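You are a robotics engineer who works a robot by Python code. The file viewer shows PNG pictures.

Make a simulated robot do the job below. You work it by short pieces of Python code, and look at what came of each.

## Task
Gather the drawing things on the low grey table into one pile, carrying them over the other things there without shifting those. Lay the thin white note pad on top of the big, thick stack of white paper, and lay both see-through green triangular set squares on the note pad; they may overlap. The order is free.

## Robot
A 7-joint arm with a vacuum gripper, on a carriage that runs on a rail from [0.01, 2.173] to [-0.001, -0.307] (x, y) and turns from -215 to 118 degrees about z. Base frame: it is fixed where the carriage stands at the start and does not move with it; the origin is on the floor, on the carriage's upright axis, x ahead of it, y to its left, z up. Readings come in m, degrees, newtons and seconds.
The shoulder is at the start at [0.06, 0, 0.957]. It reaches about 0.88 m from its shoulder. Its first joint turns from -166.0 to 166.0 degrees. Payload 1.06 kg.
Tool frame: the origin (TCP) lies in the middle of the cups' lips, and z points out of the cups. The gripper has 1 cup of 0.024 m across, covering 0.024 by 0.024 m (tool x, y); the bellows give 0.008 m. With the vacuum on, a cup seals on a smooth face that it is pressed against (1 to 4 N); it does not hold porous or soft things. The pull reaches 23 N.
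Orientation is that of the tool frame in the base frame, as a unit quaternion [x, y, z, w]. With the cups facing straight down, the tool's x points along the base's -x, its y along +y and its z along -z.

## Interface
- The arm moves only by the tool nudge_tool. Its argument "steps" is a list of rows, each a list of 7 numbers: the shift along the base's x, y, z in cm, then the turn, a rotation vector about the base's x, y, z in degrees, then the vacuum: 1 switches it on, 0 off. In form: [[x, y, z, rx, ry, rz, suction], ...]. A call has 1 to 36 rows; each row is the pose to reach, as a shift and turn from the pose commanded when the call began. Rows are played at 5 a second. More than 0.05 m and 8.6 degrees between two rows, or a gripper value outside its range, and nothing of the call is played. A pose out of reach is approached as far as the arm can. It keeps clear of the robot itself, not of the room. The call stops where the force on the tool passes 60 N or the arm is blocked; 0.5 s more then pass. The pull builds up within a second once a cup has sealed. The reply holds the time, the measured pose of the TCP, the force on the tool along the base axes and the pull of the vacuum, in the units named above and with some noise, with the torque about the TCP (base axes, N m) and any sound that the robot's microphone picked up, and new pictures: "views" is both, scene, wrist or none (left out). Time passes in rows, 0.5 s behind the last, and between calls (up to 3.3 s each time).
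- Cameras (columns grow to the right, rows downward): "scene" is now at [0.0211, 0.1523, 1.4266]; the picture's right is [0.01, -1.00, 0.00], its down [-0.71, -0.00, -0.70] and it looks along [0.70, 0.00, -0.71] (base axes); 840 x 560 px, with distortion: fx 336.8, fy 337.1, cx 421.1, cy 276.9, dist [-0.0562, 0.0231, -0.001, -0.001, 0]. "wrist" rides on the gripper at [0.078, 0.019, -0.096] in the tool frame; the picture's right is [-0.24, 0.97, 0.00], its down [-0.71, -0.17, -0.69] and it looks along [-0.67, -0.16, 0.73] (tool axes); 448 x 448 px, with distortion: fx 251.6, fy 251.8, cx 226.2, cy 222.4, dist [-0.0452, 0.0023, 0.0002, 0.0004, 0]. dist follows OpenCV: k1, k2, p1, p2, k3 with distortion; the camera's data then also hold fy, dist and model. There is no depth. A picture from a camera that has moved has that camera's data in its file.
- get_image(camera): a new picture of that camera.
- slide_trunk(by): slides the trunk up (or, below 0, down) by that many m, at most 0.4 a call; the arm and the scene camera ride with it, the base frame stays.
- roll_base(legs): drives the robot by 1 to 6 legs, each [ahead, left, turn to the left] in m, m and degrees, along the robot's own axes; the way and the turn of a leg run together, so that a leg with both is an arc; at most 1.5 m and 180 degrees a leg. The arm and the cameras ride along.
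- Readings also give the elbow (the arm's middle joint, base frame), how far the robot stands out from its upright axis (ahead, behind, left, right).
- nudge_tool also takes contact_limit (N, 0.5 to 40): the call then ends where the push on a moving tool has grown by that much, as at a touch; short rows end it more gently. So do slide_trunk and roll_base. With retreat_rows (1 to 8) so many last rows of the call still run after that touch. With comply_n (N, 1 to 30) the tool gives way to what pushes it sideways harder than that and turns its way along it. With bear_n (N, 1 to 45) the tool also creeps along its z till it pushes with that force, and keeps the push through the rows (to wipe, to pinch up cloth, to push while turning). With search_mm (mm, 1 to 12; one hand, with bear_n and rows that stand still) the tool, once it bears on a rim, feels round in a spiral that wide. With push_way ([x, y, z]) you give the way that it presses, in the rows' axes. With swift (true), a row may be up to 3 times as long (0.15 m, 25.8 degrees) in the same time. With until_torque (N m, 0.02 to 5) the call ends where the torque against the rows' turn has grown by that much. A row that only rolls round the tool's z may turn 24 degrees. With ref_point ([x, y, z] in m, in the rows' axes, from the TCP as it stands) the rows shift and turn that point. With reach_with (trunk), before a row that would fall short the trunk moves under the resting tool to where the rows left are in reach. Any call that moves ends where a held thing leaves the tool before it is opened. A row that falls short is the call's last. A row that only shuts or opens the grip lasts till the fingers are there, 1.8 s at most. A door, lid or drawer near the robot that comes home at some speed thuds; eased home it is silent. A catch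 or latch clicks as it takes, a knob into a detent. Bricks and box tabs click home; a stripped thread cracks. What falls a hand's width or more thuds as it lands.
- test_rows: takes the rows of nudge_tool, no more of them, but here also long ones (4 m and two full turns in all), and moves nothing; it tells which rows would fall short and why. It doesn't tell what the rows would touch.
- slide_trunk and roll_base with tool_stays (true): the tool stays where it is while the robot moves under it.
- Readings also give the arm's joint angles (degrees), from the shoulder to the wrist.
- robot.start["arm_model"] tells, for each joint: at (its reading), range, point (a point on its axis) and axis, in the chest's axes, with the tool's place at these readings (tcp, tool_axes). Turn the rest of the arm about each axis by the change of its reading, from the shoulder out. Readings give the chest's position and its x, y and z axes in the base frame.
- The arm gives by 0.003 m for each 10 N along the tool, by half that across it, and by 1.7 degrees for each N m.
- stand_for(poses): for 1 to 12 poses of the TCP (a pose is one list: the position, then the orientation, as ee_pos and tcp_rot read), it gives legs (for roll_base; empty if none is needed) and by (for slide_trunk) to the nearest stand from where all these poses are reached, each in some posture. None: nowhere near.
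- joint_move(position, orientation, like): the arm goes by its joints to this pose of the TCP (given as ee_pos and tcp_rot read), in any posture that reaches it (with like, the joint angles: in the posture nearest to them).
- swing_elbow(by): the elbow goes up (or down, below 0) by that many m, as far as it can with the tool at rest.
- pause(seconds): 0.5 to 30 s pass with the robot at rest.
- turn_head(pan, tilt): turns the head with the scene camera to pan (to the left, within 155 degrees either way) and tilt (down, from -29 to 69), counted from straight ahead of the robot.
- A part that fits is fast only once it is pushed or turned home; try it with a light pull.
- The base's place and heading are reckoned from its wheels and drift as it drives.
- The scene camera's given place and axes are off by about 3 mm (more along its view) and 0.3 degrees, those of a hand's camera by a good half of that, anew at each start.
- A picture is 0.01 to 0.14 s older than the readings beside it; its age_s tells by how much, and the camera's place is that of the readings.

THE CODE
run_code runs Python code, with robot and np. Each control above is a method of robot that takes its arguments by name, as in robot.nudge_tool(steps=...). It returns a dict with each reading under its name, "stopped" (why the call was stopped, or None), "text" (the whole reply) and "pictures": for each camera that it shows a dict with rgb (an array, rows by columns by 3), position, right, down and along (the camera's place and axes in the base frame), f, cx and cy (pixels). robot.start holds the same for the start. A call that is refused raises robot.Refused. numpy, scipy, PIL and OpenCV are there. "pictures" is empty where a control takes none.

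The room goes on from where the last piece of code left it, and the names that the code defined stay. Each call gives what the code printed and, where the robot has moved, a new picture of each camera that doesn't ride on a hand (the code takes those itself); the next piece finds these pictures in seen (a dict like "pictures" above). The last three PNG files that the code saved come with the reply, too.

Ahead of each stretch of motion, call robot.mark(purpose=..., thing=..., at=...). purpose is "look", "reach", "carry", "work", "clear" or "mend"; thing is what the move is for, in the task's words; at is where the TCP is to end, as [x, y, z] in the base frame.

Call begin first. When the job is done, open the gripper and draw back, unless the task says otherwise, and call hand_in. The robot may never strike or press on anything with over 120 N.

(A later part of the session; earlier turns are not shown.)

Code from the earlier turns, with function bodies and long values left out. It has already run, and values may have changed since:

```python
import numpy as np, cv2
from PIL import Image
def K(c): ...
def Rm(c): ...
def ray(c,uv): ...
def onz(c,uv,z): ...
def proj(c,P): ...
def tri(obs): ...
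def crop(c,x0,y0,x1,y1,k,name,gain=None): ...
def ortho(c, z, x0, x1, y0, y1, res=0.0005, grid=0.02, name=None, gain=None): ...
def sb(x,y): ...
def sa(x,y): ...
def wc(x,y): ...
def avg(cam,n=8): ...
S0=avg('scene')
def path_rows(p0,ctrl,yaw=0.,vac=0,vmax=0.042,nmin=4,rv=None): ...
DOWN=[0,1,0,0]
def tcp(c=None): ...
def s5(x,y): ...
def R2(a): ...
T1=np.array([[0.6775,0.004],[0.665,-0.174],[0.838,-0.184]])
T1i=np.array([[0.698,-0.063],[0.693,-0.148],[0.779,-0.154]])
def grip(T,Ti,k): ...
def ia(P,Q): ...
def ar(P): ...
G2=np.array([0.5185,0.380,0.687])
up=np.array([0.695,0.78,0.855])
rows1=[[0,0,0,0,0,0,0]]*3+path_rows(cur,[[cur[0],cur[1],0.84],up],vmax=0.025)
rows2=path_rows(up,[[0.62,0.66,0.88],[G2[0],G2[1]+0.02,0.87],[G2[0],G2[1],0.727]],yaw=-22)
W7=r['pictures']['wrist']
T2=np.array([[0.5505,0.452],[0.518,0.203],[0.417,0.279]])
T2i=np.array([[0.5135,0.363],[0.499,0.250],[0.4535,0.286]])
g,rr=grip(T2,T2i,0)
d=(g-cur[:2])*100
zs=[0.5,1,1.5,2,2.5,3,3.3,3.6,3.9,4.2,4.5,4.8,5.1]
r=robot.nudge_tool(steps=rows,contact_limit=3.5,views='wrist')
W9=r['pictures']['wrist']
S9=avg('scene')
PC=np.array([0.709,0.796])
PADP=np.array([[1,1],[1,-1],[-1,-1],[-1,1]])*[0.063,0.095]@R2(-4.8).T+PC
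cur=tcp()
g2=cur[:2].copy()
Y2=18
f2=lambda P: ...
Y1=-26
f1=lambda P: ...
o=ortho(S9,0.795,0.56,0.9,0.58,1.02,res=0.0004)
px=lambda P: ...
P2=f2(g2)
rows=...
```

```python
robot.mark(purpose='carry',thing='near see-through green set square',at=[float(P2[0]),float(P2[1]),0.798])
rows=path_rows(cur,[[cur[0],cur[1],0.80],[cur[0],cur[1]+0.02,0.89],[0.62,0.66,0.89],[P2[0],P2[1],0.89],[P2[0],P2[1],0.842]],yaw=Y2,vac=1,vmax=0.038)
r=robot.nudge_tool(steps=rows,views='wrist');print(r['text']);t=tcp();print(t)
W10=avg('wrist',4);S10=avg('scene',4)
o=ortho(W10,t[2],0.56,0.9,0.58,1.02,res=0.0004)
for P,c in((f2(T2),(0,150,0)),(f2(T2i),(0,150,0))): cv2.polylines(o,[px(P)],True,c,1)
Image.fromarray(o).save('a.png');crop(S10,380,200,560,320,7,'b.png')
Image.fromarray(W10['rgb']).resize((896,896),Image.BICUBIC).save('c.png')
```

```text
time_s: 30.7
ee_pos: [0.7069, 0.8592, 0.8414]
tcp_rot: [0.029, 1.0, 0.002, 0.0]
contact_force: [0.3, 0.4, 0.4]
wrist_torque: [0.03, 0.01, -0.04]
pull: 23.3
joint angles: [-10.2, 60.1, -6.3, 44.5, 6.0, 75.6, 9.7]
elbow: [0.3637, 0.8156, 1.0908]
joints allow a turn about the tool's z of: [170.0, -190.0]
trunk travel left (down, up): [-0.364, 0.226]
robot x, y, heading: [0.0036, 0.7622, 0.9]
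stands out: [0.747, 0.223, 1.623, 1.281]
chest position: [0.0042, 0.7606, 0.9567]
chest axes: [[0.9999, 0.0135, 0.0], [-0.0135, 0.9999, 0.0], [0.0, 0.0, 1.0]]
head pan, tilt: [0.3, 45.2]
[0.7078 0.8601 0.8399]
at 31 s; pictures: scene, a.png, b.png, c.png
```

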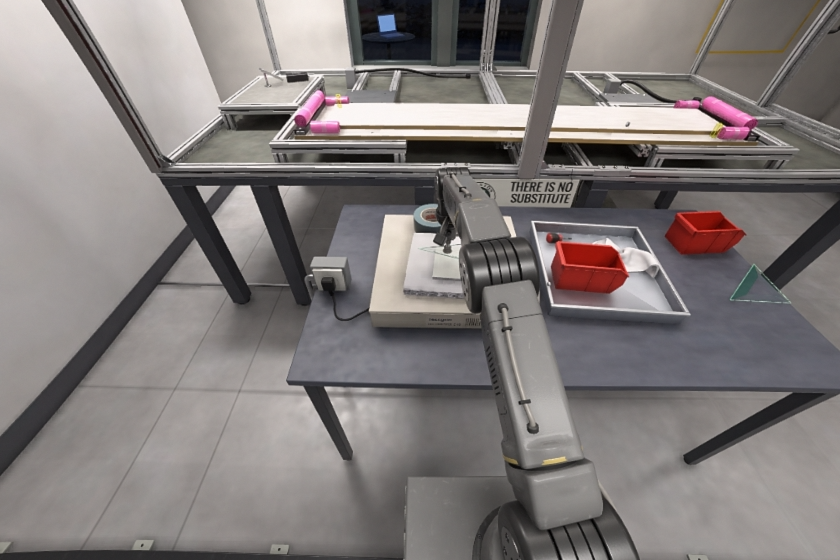

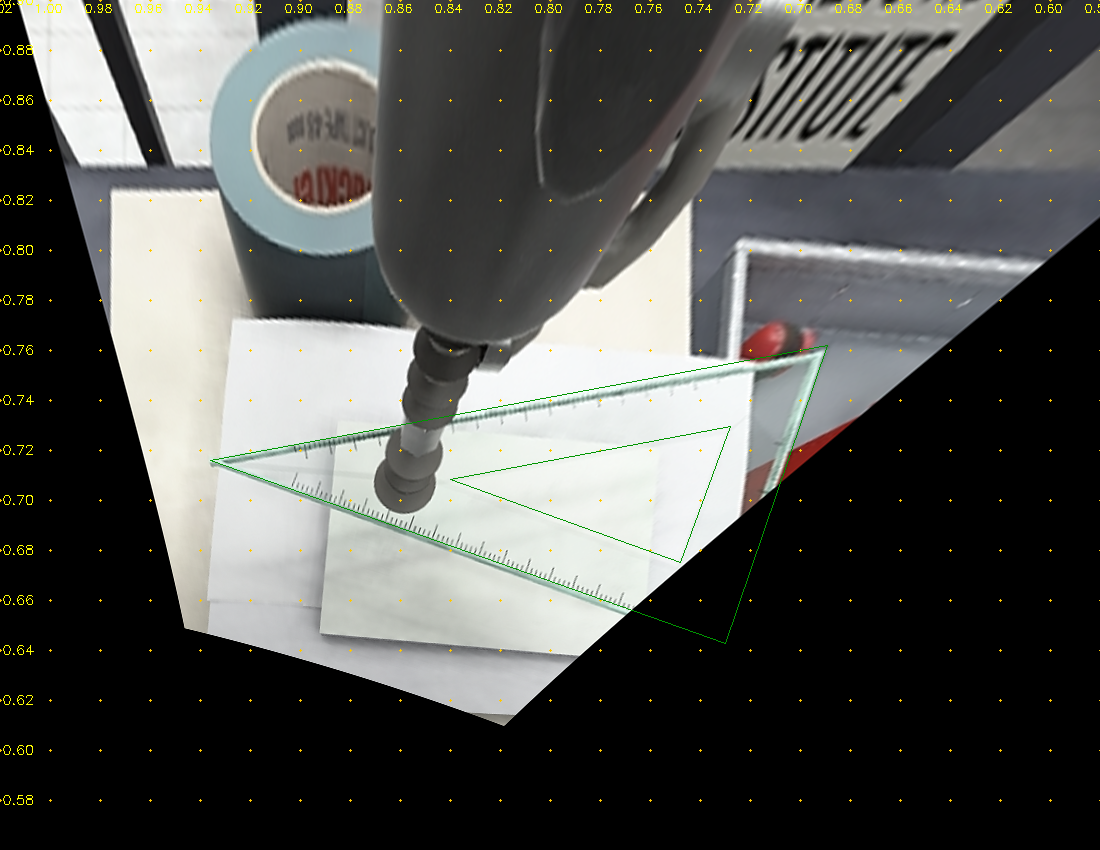

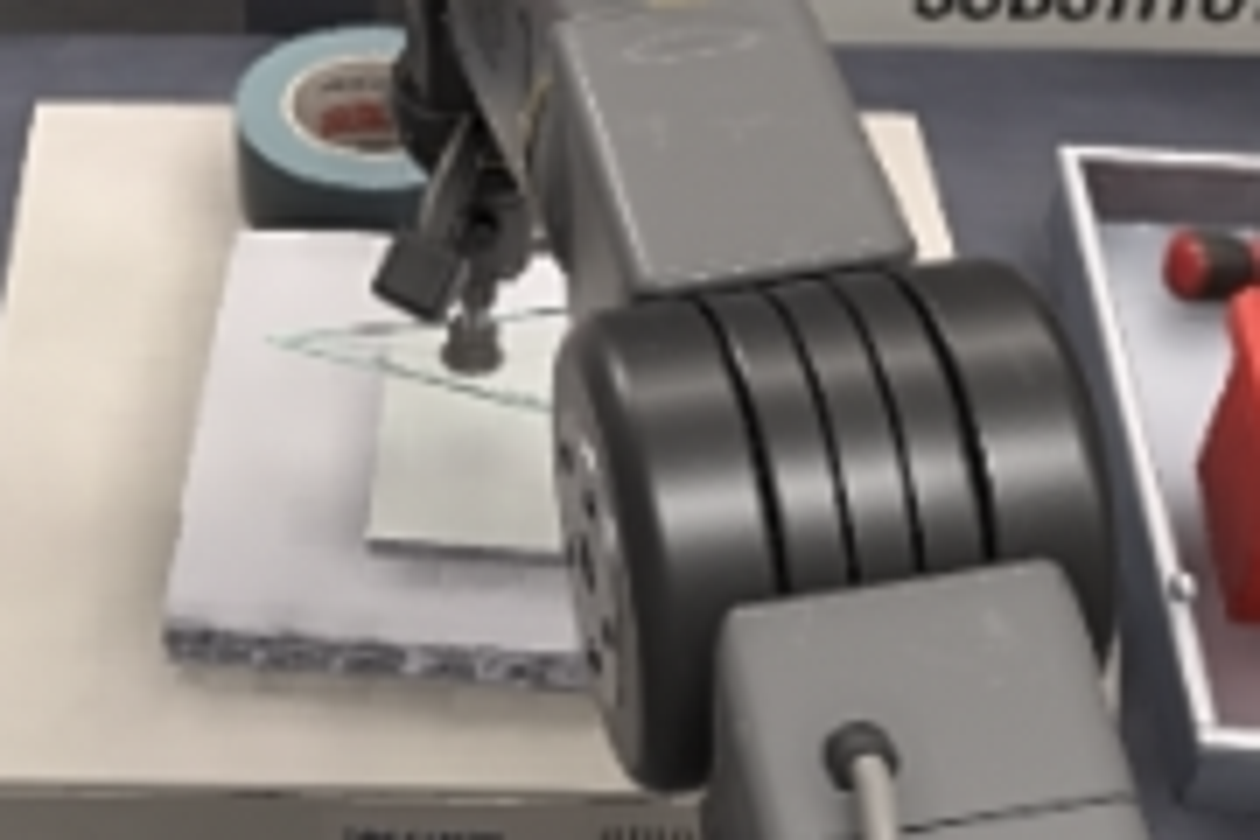

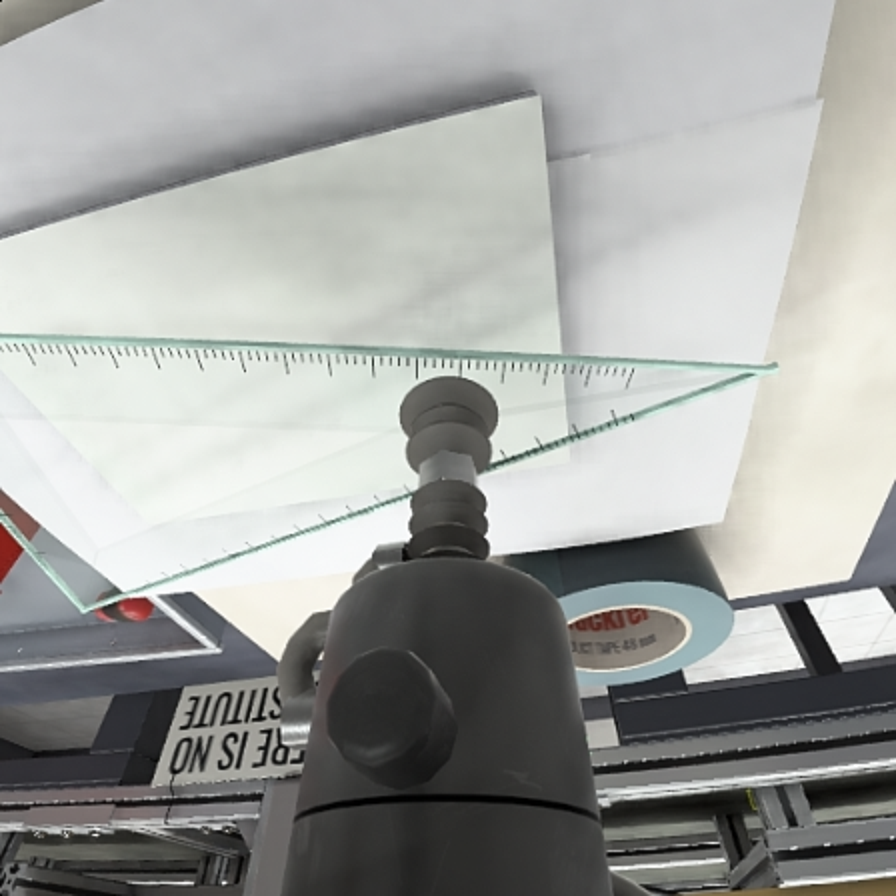

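```python
zs=[0.5,1,1.5,2,2.5,3,3.4,3.7,4.0,4.3,4.6,4.9,5.2]
r=robot.nudge_tool(steps=[[0,0,-z,0,0,0,1] for z in zs],contact_limit=3.0,views='wrist');print(r['text']);t=tcp();print(t)
W11=r['pictures']['wrist']
o=ortho(W11,0.797,0.56,0.9,0.58,1.02,res=0.0004)
for P,c in((PADP,(255,0,0)),): cv2.polylines(o,[px(P)],True,c,1)
Image.fromarray(o).save('a.png')
g1=grip(T1,T1i,0)[0]
print(robot.stand_for(poses=[[g1[0],g1[1],0.68]+DOWN,[g1[0],g1[1],0.86]+DOWN])['text'])
```

```text
time_s: 33.6
ee_pos: [0.7081, 0.8605, 0.7984]
tcp_rot: [0.029, 1.0, -0.001, 0.0]
contact_force: [0.2, 0.3, 0.1]
wrist_torque: [0.01, 0.01, -0.02]
pull: 22.3
joint angles: [-10.4, 62.7, -6.3, 46.7, 5.8, 70.9, 9.7]
elbow: [0.3703, 0.8176, 1.0779]
joints allow a turn about the tool's z of: [170.0, -200.0]
trunk travel left (down, up): [-0.364, 0.226]
robot x, y, heading: [0.0036, 0.7622, 0.9]
stands out: [0.748, 0.223, 1.623, 1.281]
chest position: [0.0042, 0.7607, 0.9567]
chest axes: [[0.9999, 0.0135, 0.0], [-0.0135, 0.9999, 0.0], [0.0, 0.0, 1.0]]
head pan, tilt: [0.3, 45.2]
stopped in row 12: the force on the tool changed by as much as was asked; the commanded pose now lies on the row's line, as far along as the tool got
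[0.7078 0.8597 0.7977]
legs: [[-0.0137, -0.7497, 0.0]]
by: 0.0
at 34 s; pictures: scene, a.png
```

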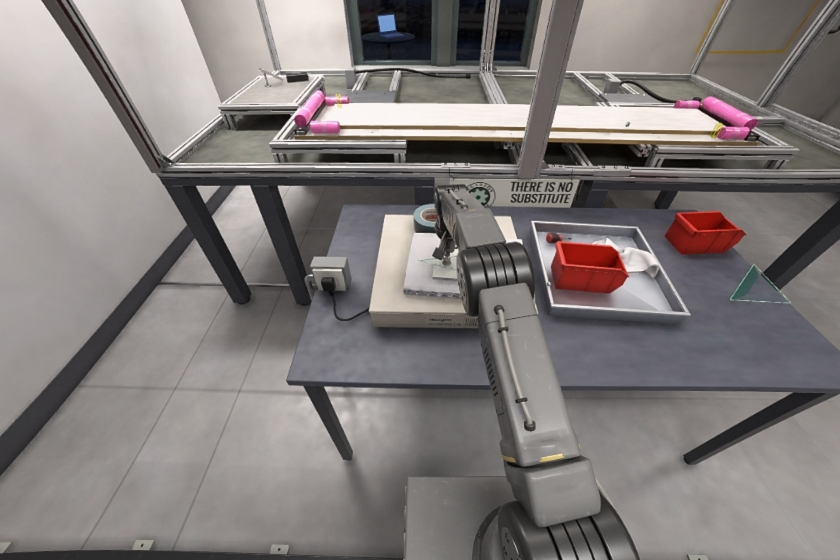

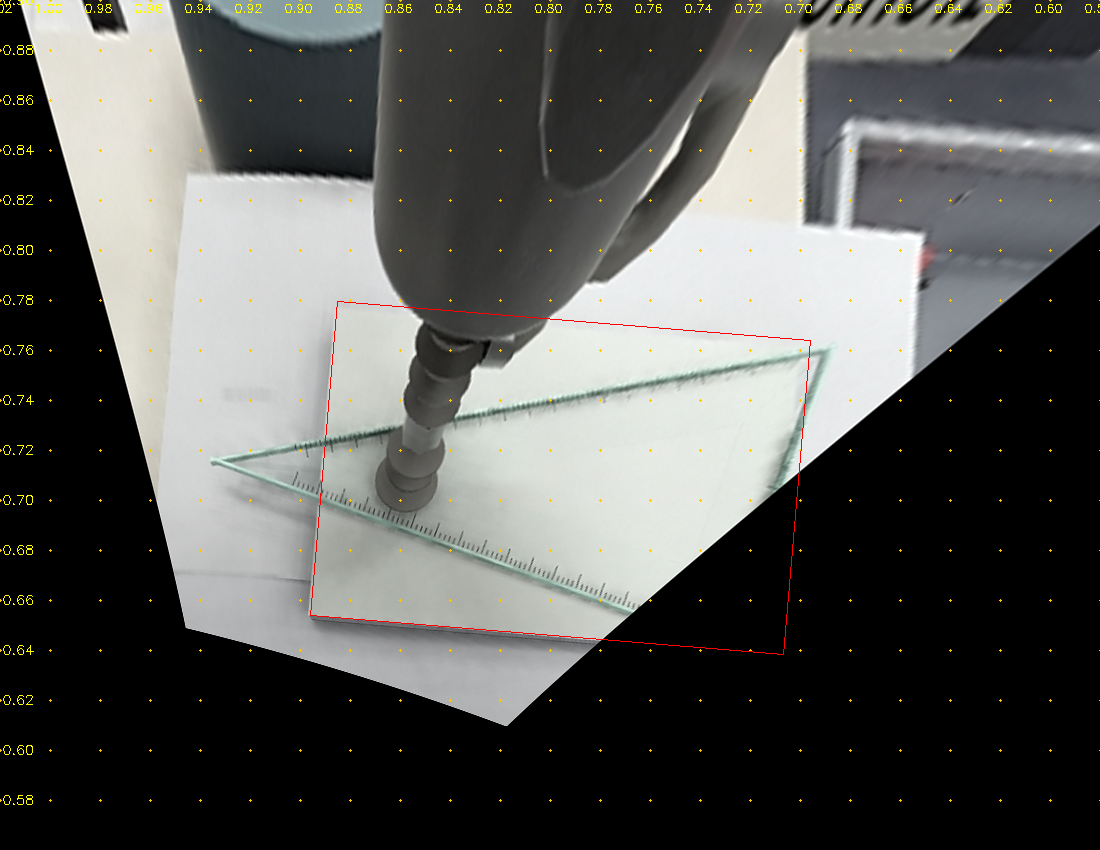

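```python
cur=tcp();up=np.array([0.692,0.715,0.87])
rows1=[[0,0,0,0,0,0,0]]*3+path_rows(cur,[[cur[0],cur[1],0.85],[0.70,0.82,0.87],up],vmax=0.04)
robot.mark(purpose='clear',thing='near see-through green set square',at=[float(v) for v in up])
r=robot.nudge_tool(steps=rows1,views='both');print(r['stopped'],r['contact_force'],r['pull'],tcp());print(r['text'])
S12=avg('scene');W12=r['pictures']['wrist']
a=ortho(S12,0.797,0.56,0.9,0.58,1.02,res=0.0006,grid=0.04);b=ortho(W12,0.797,0.56,0.9,0.58,1.02,res=0.0006,grid=0.04)
Image.fromarray(np.hstack([a,b])).save('a.png')
if r['stopped'] is None and r['pull']<2:
    robot.mark(purpose='reach',thing='far see-through green set square',at=[float(g1[0]),float(g1[1]),0.687])
    r=robot.roll_base(legs=[[-0.0138,-0.755,0]]);print(r['text']);print(tcp())
    W13=avg('wrist',4);ortho(W13,0.687,0.62,0.88,-0.24,0.06,res=0.0003,name='b.png',gain=(40,200))
```

```text
None [0.5, -0.6, 0.4] 0.0 [0.6911 0.7153 0.8704]
time_s: 36.4
ee_pos: [0.6909, 0.7155, 0.8712]
tcp_rot: [0.029, 1.0, -0.001, 0.0]
contact_force: [0.5, -0.6, 0.4]
wrist_torque: [0.01, 0.01, -0.03]
pull: 0.0
joint angles: [1.8, 52.5, -6.8, 53.7, 5.5, 74.1, -3.4]
elbow: [0.3498, 0.7505, 1.1272]
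joints allow a turn about the tool's z of: [190.0, -180.0]
trunk travel left (down, up): [-0.364, 0.226]
robot x, y, heading: [0.0036, 0.7622, 0.9]
stands out: [0.73, 0.223, 1.623, 1.281]
chest position: [0.0042, 0.7607, 0.9567]
chest axes: [[0.9999, 0.0135, -0.0001], [-0.0135, 0.9999, 0.0], [0.0001, 0.0, 1.0]]
head pan, tilt: [0.3, 45.2]
time_s: 40.7
ee_pos: [0.6875, -0.0473, 0.8712]
tcp_rot: [0.026, 1.0, -0.001, -0.001]
contact_force: [0.2, 0.0, 0.6]
wrist_torque: [-0.01, -0.05, 0.01]
pull: 0.0
joint angles: [1.8, 52.5, -6.8, 53.7, 5.5, 74.1, -3.3]
elbow: [0.3442, -0.0127, 1.129]
trunk travel left (down, up): [-0.364, 0.226]
robot x, y, heading: [-0.0003, -0.0069, 1.2]
stands out: [0.73, 0.223, 2.392, 0.514]
chest position: [0.0003, -0.0071, 0.9567]
chest axes: [[0.9998, 0.0197, 0.0], [-0.0197, 0.9998, 0.0001], [0.0, -0.0001, 1.0]]
head pan, tilt: [0.3, 45.2]
[ 0.6894 -0.0476  0.871 ]
at 41 s; pictures: scene, a.png, b.png
```

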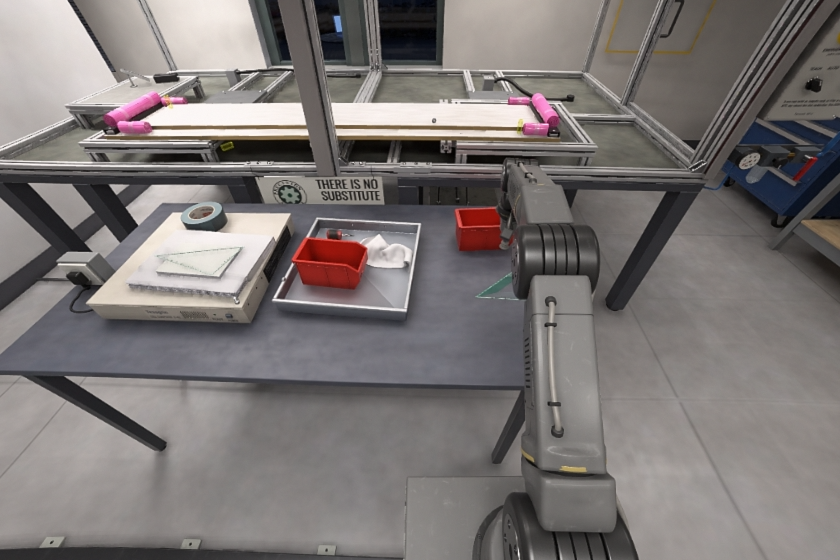

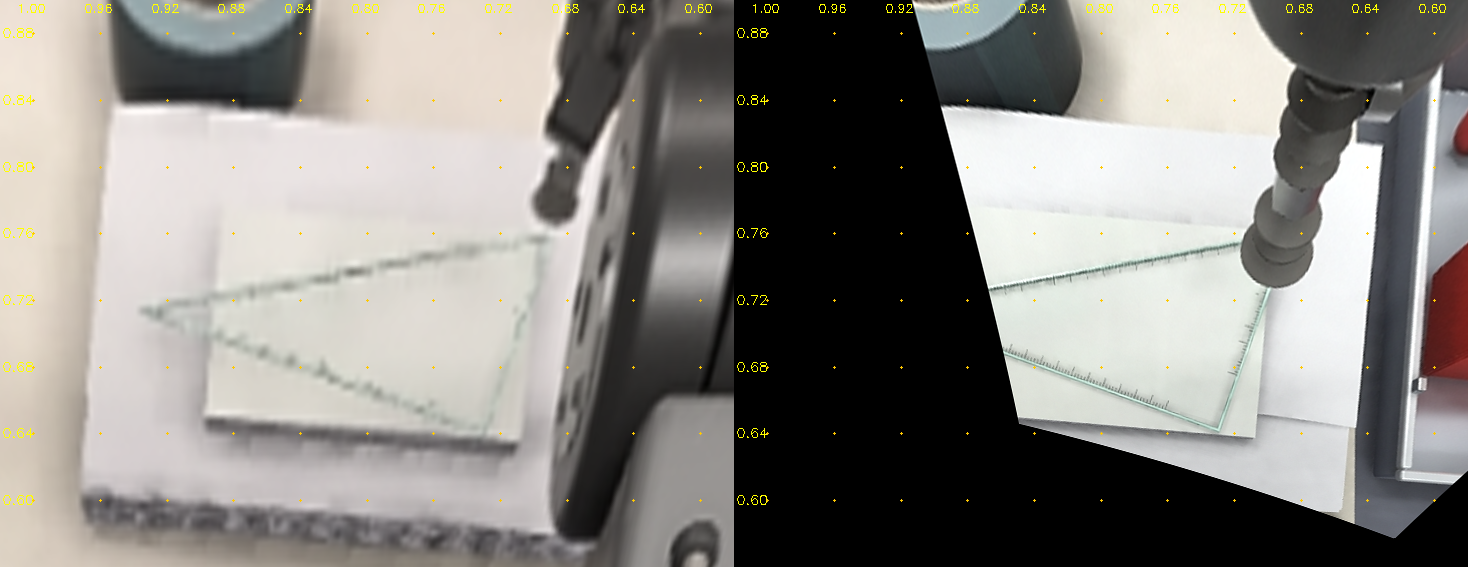

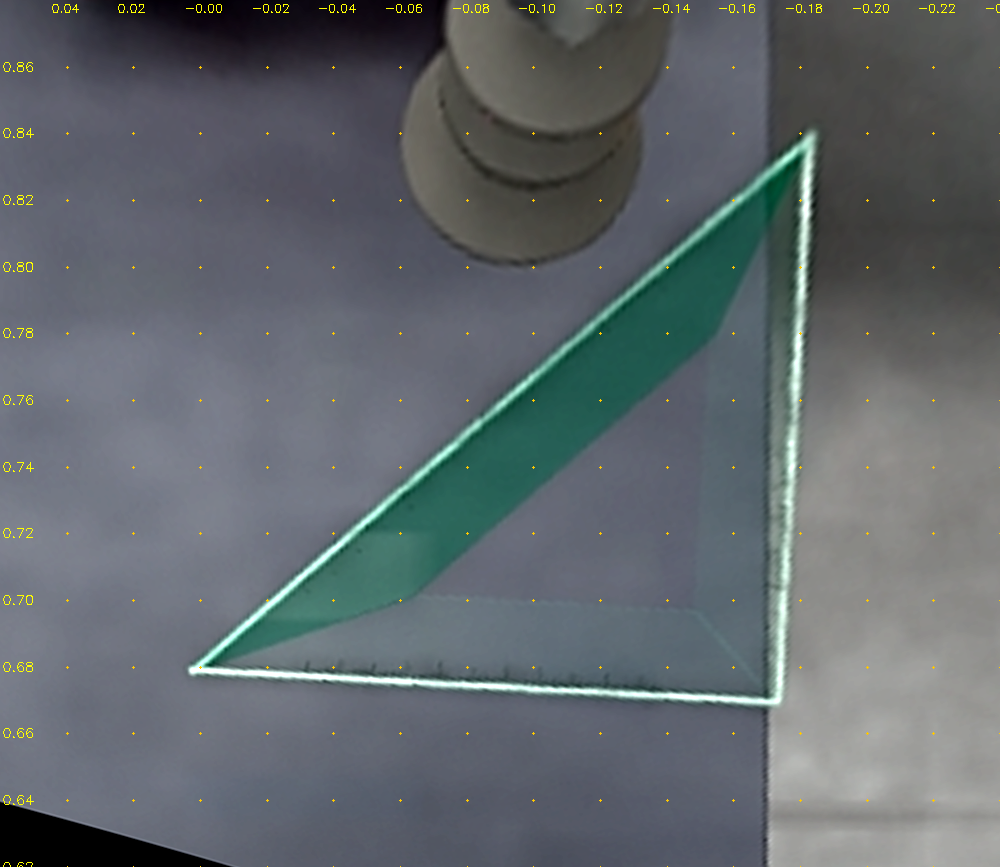

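```python
T1=np.array([[0.679,0.004],[0.6688,-0.174],[0.841,-0.184]]);T1i=np.array([[0.7015,-0.0645],[0.697,-0.1485],[0.778,-0.153]])
g1,rr=grip(T1,T1i,0);print(g1,rr);cur=tcp()
robot.mark(purpose='reach',thing='far see-through green set square',at=[float(g1[0]),float(g1[1]),0.687])
rows=path_rows(cur,[[g1[0],g1[1],0.80],[g1[0],g1[1],0.717]],vmax=0.04)
r=robot.nudge_tool(steps=rows,views='wrist');print(r['text']);print(tcp())
W14=avg('wrist',4);ortho(W14,0.687,0.62,0.88,-0.24,0.06,res=0.0003,name='b.png',gain=(40,200));
```

```text
[ 0.6958 -0.0457] 0.019657516583141847
time_s: 42.4
ee_pos: [0.6934, -0.0459, 0.7186]
tcp_rot: [0.026, 1.0, -0.001, -0.001]
contact_force: [0.8, -0.4, 0.2]
wrist_torque: [0.0, 0.01, 0.02]
pull: 0.1
joint angles: [2.0, 65.5, -5.8, 55.3, 6.0, 59.5, -3.3]
elbow: [0.3783, -0.0147, 1.0612]
joints allow a turn about the tool's z of: [190.0, -190.0]
trunk travel left (down, up): [-0.364, 0.226]
robot x, y, heading: [-0.0003, -0.0072, 1.2]
stands out: [0.739, 0.223, 2.392, 0.513]
chest position: [0.0003, -0.0074, 0.9568]
chest axes: [[0.9998, 0.0198, 0.0], [-0.0198, 0.9998, 0.0], [0.0, 0.0, 1.0]]
head pan, tilt: [0.3, 45.2]
[ 0.6941 -0.0463  0.7183]
at 42 s; pictures: scene, b.png
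```

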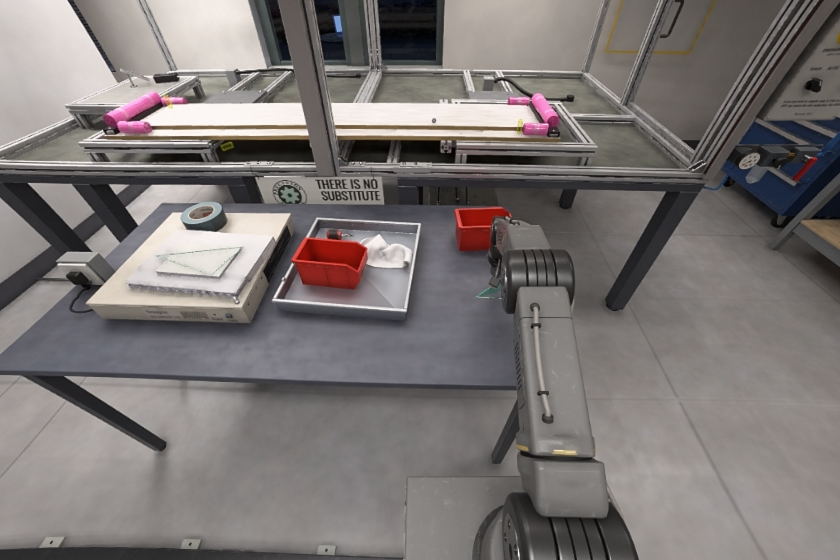

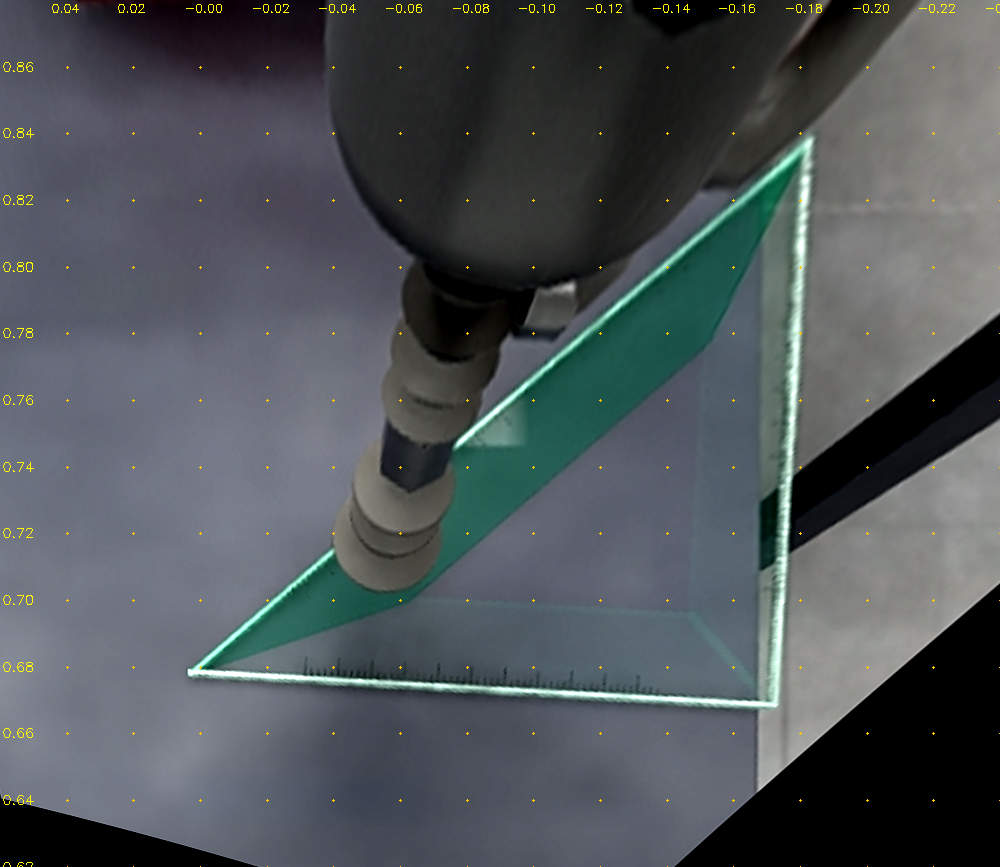

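```python
d=[0.15,0.28]
zs=[0.5,1,1.5,2,2.4,2.7,3.0,3.3,3.6,3.9,4.2]
rows=[[float(d[0]*min(1,z/1.5)),float(d[1]*min(1,z/1.5)),-z,0,0,0,int(z>=2)] for z in zs]
r=robot.nudge_tool(steps=rows,contact_limit=3.5,views='wrist');print(r['text']);print(tcp())
W15=r['pictures']['wrist'];ortho(W15,0.687,0.62,0.88,-0.24,0.06,res=0.0003,name='b.png',gain=(40,200));
```

```text
time_s: 44.7
ee_pos: [0.6967, -0.0438, 0.687]
tcp_rot: [0.026, 1.0, -0.001, -0.001]
contact_force: [-0.4, 0.4, 0.7]
wrist_torque: [0.01, -0.01, 0.0]
pull: 22.9
joint angles: [1.9, 69.6, -5.6, 52.5, 6.0, 58.1, -2.9]
elbow: [0.382, -0.0138, 1.0392]
joints allow a turn about the tool's z of: [190.0, -190.0]
trunk travel left (down, up): [-0.364, 0.226]
robot x, y, heading: [-0.0003, -0.0072, 1.2]
stands out: [0.743, 0.223, 2.392, 0.513]
chest position: [0.0003, -0.0074, 0.9567]
chest axes: [[0.9998, 0.0198, 0.0], [-0.0198, 0.9998, 0.0], [0.0, 0.0, 1.0]]
head pan, tilt: [0.3, 45.2]
stopped in row 9: the force on the tool changed by as much as was asked; the commanded pose now lies on the row's line, as far along as the tool got
[ 0.6964 -0.0433  0.6876]
at 45 s; pictures: scene, b.png
```

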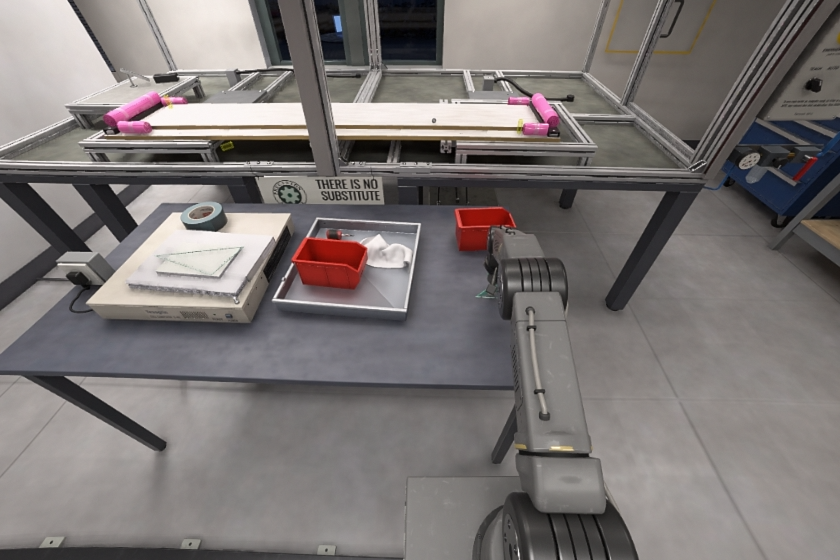

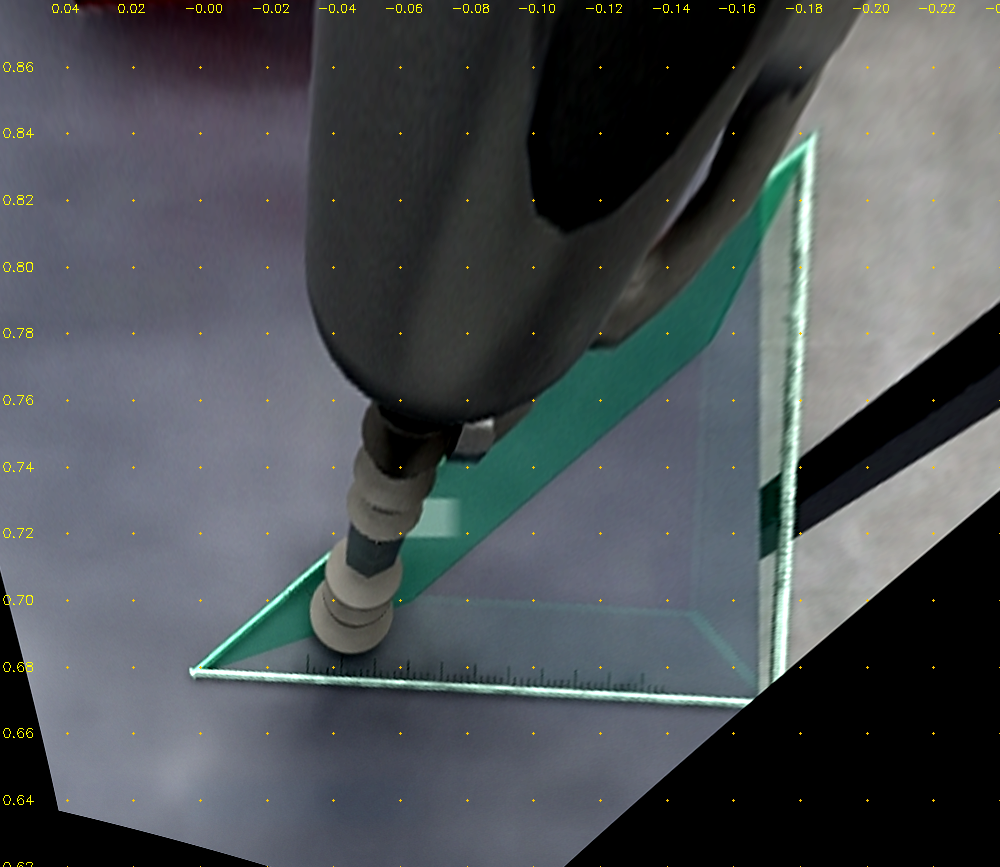

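```python
cur=tcp();gg1=cur[:2].copy();P1=f1(gg1);print(P1)
robot.mark(purpose='carry',thing='far see-through green set square',at=[float(P1[0]),float(P1[1]),0.801])
up=np.array([0.703,0.04,0.875])
rows=path_rows(cur,[[cur[0],cur[1],0.80],[cur[0],cur[1]+0.01,0.875],up],yaw=Y1,vac=1,vmax=0.034)
t=robot.test_rows(steps=rows)['text'];print(t)
if 'every row' in t:
    r=robot.nudge_tool(steps=rows,views='wrist');print(r['stopped'],r['pull'],tcp())
    if r['stopped'] is None and r['pull']>18:
        dy=float(P1[1]-tcp()[1])
        r=robot.roll_base(legs=[[dy*(0.0198+0.0044),dy,0]]);print(r['text']);t=tcp();print(t)
        W16=avg('wrist',4);S16=avg('scene',4)
        o=ortho(W16,t[2],0.56,0.9,0.58,1.02,res=0.0004)
        for P,c in((f1(T1),(0,0,255)),): cv2.polylines(o,[px(P)],True,c,1)
        Image.fromarray(o).save('a.png')
        o=ortho(W16,0.7965,0.56,0.9,0.58,1.02,res=0.0004)
        for P,c in((PADP,(255,0,0)),(f2(T2),(0,150,0))): cv2.polylines(o,[px(P)],True,c,1)
        Image.fromarray(o).save('b.png')
```

```text
[0.7129 0.8667]
every row is in reach
None 22.2 [0.7047 0.0404 0.8762]
time_s: 51.6
ee_pos: [0.7074, 0.8518, 0.8764]
tcp_rot: [0.252, 0.968, -0.001, 0.002]
contact_force: [-0.2, 0.3, 0.6]
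wrist_torque: [0.05, 0.02, 0.0]
pull: 22.8
joint angles: [-7.1, 56.8, -10.5, 45.2, 8.8, 78.5, 29.5]
elbow: [0.3597, 0.8453, 1.1066]
trunk travel left (down, up): [-0.364, 0.226]
robot x, y, heading: [-0.0011, 0.8035, 0.9]
stands out: [0.748, 0.223, 1.577, 1.327]
chest position: [0.0032, 0.8085, 0.9557]
chest axes: [[0.9999, 0.0142, 0.0001], [-0.0142, 0.9999, 0.0001], [-0.0001, -0.0001, 1.0]]
head pan, tilt: [0.3, 45.2]
[0.7086 0.8505 0.8752]
at 52 s; pictures: scene, a.png, b.png
```

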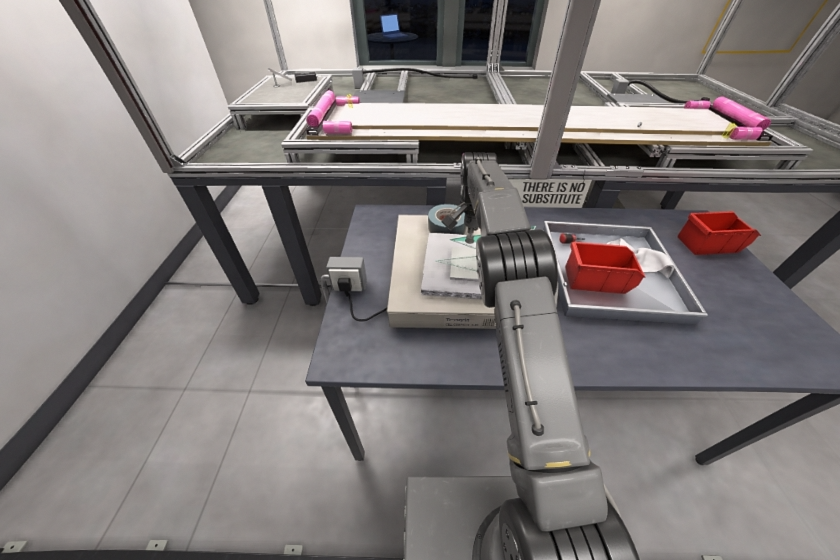

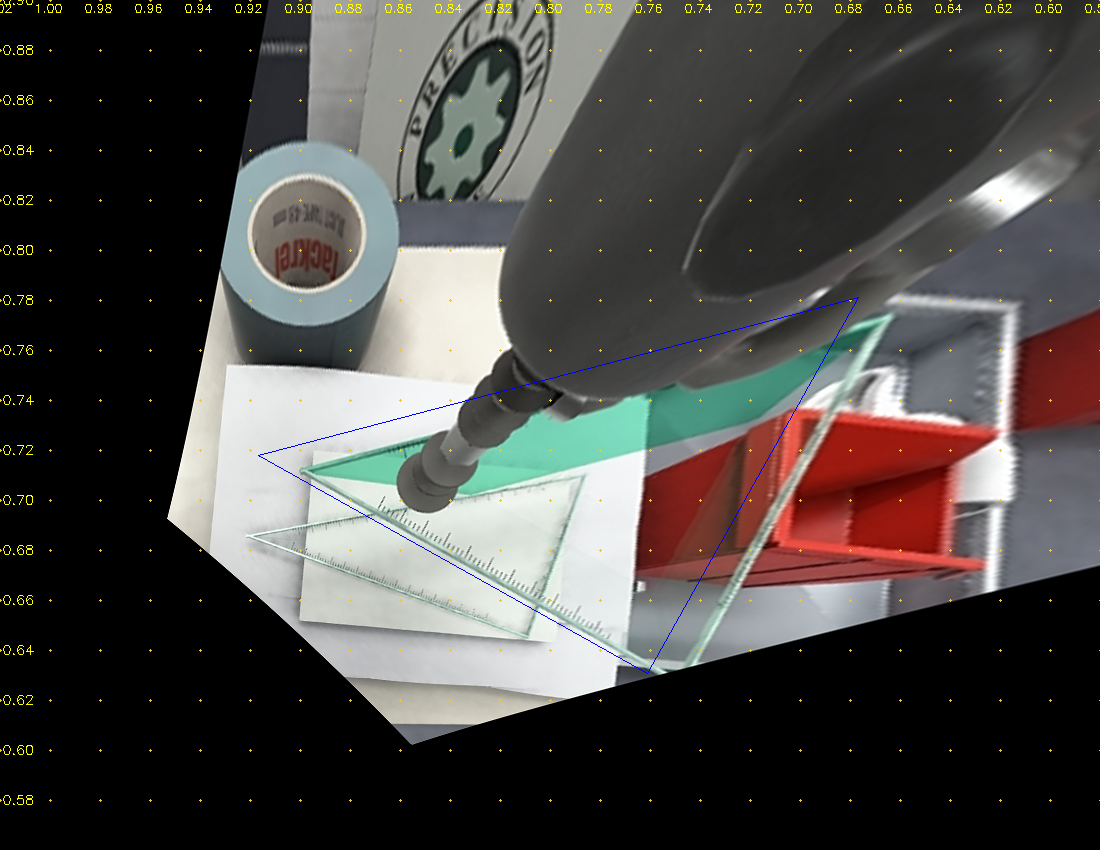

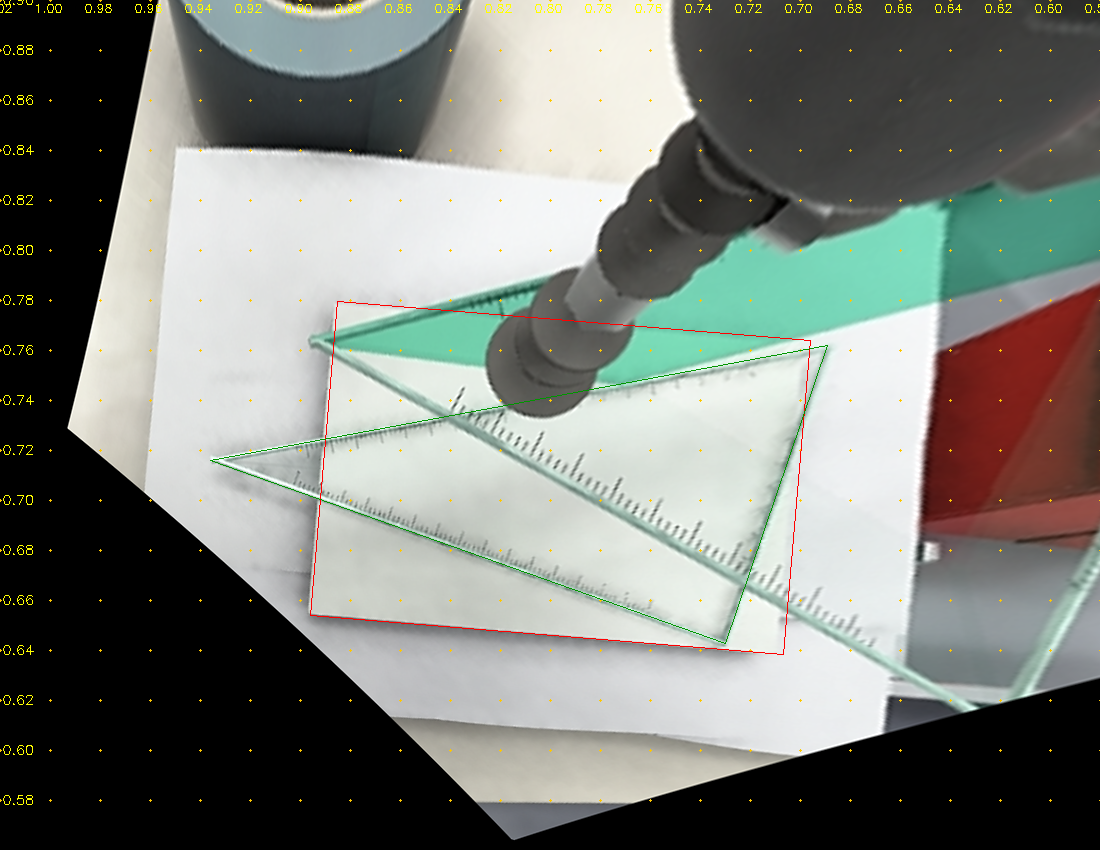

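```python
cur=tcp();P1=np.array([0.715,0.869])
robot.mark(purpose='carry',thing='far see-through green set square',at=[float(P1[0]),float(P1[1]),0.801])
rows=path_rows(cur,[[P1[0],P1[1],0.85],[P1[0],P1[1],0.813]],vac=1,vmax=0.025)
r=robot.nudge_tool(steps=rows);print(r['stopped'],r['contact_force'],r['pull'],tcp())
if r['stopped'] is None and r['pull']>15:
    r=robot.nudge_tool(steps=[[0,0,-0.3*i,0,0,0,1] for i in range(1,9)],contact_limit=3.0,views='both');print(r['text']);print(tcp())
    W17=r['pictures']['wrist']
    o=ortho(W17,0.799,0.56,0.9,0.58,1.02,res=0.0004)
    for P,c in((PADP,(255,0,0)),): cv2.polylines(o,[px(P)],True,c,1)
    Image.fromarray(o).save('b.png')
```

```text
None [0.2, -0.5, 0.6] 22.9 [0.7147 0.8694 0.8144]
time_s: 54.6
ee_pos: [0.7143, 0.8693, 0.8006]
tcp_rot: [0.252, 0.968, -0.001, 0.002]
contact_force: [-0.6, -0.2, -0.4]
wrist_torque: [0.04, -0.02, 0.01]
pull: 22.1
joint angles: [-8.5, 63.0, -9.8, 46.1, 9.1, 71.5, 31.0]
elbow: [0.3714, 0.8529, 1.0737]
joints allow a turn about the tool's z of: [150.0, -220.0]
trunk travel left (down, up): [-0.364, 0.226]
robot x, y, heading: [-0.0011, 0.8038, 0.9]
stands out: [0.754, 0.223, 1.576, 1.328]
chest position: [0.0033, 0.8089, 0.9556]
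chest axes: [[0.9999, 0.0142, 0.0], [-0.0142, 0.9999, 0.0], [0.0, 0.0, 1.0]]
head pan, tilt: [0.3, 45.2]
stopped in row 7: the force on the tool changed by as much as was asked; the commanded pose now lies on the row's line, as far along as the tool got
[0.7146 0.8704 0.8007]
at 55 s; pictures: scene, b.png
```

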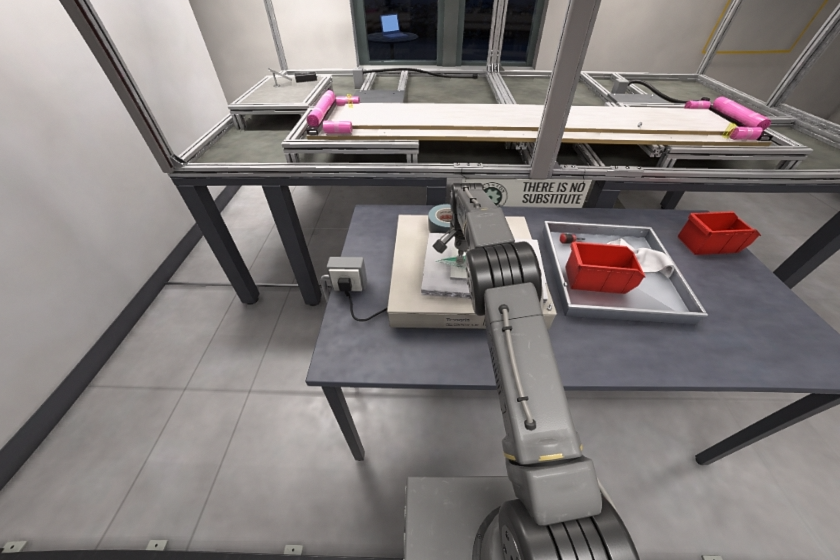

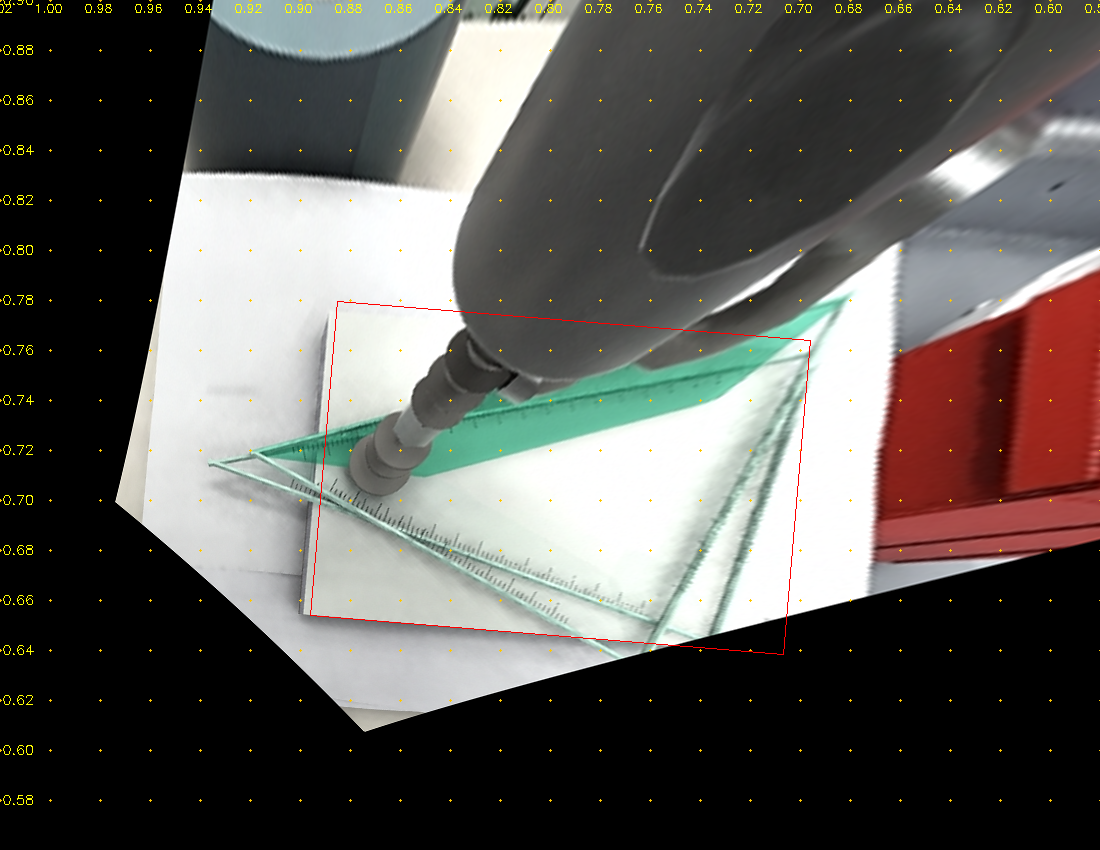

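```python
cur=tcp();up=np.array([0.64,0.77,0.96])
robot.mark(purpose='clear',thing='far see-through green set square',at=[float(v) for v in up])
rows=[[0,0,0,0,0,0,0]]*3+path_rows(cur,[[cur[0],cur[1],0.90],up],vmax=0.04)
r=robot.nudge_tool(steps=rows,views='both');print(r['text'])
W18=avg('wrist',4);S18=avg('scene')
ortho(W18,0.798,0.56,0.9,0.58,1.02,res=0.0004,name='a.png')
Image.fromarray(W18['rgb']).resize((896,896),Image.BICUBIC).save('c.png')
a=ortho(S0,0.73,0.35,1.15,-0.25,1.25,res=0.0012,grid=0.1);b=ortho(S18,0.73,0.35,1.15,-0.25,1.25,res=0.0012,grid=0.1)
Image.fromarray(np.vstack([a,b])).save('b.png')
```

```text
time_s: 57.9
ee_pos: [0.6396, 0.769, 0.9606]
tcp_rot: [0.252, 0.968, -0.001, 0.002]
contact_force: [0.8, -0.5, 0.7]
wrist_torque: [-0.01, -0.02, -0.03]
pull: 0.1
joint angles: [-2.1, 37.3, -11.7, 65.9, 7.1, 77.4, 21.1]
elbow: [0.2912, 0.8129, 1.1986]
joints allow a turn about the tool's z of: [170.0, -210.0]
trunk travel left (down, up): [-0.364, 0.226]
robot x, y, heading: [-0.0011, 0.8038, 0.9]
stands out: [0.678, 0.223, 1.576, 1.328]
chest position: [0.0034, 0.809, 0.9556]
chest axes: [[0.9999, 0.0143, -0.0001], [-0.0143, 0.9999, 0.0], [0.0001, 0.0, 1.0]]
head pan, tilt: [0.3, 45.2]
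at 58 s; pictures: scene, a.png, c.png, b.png
```

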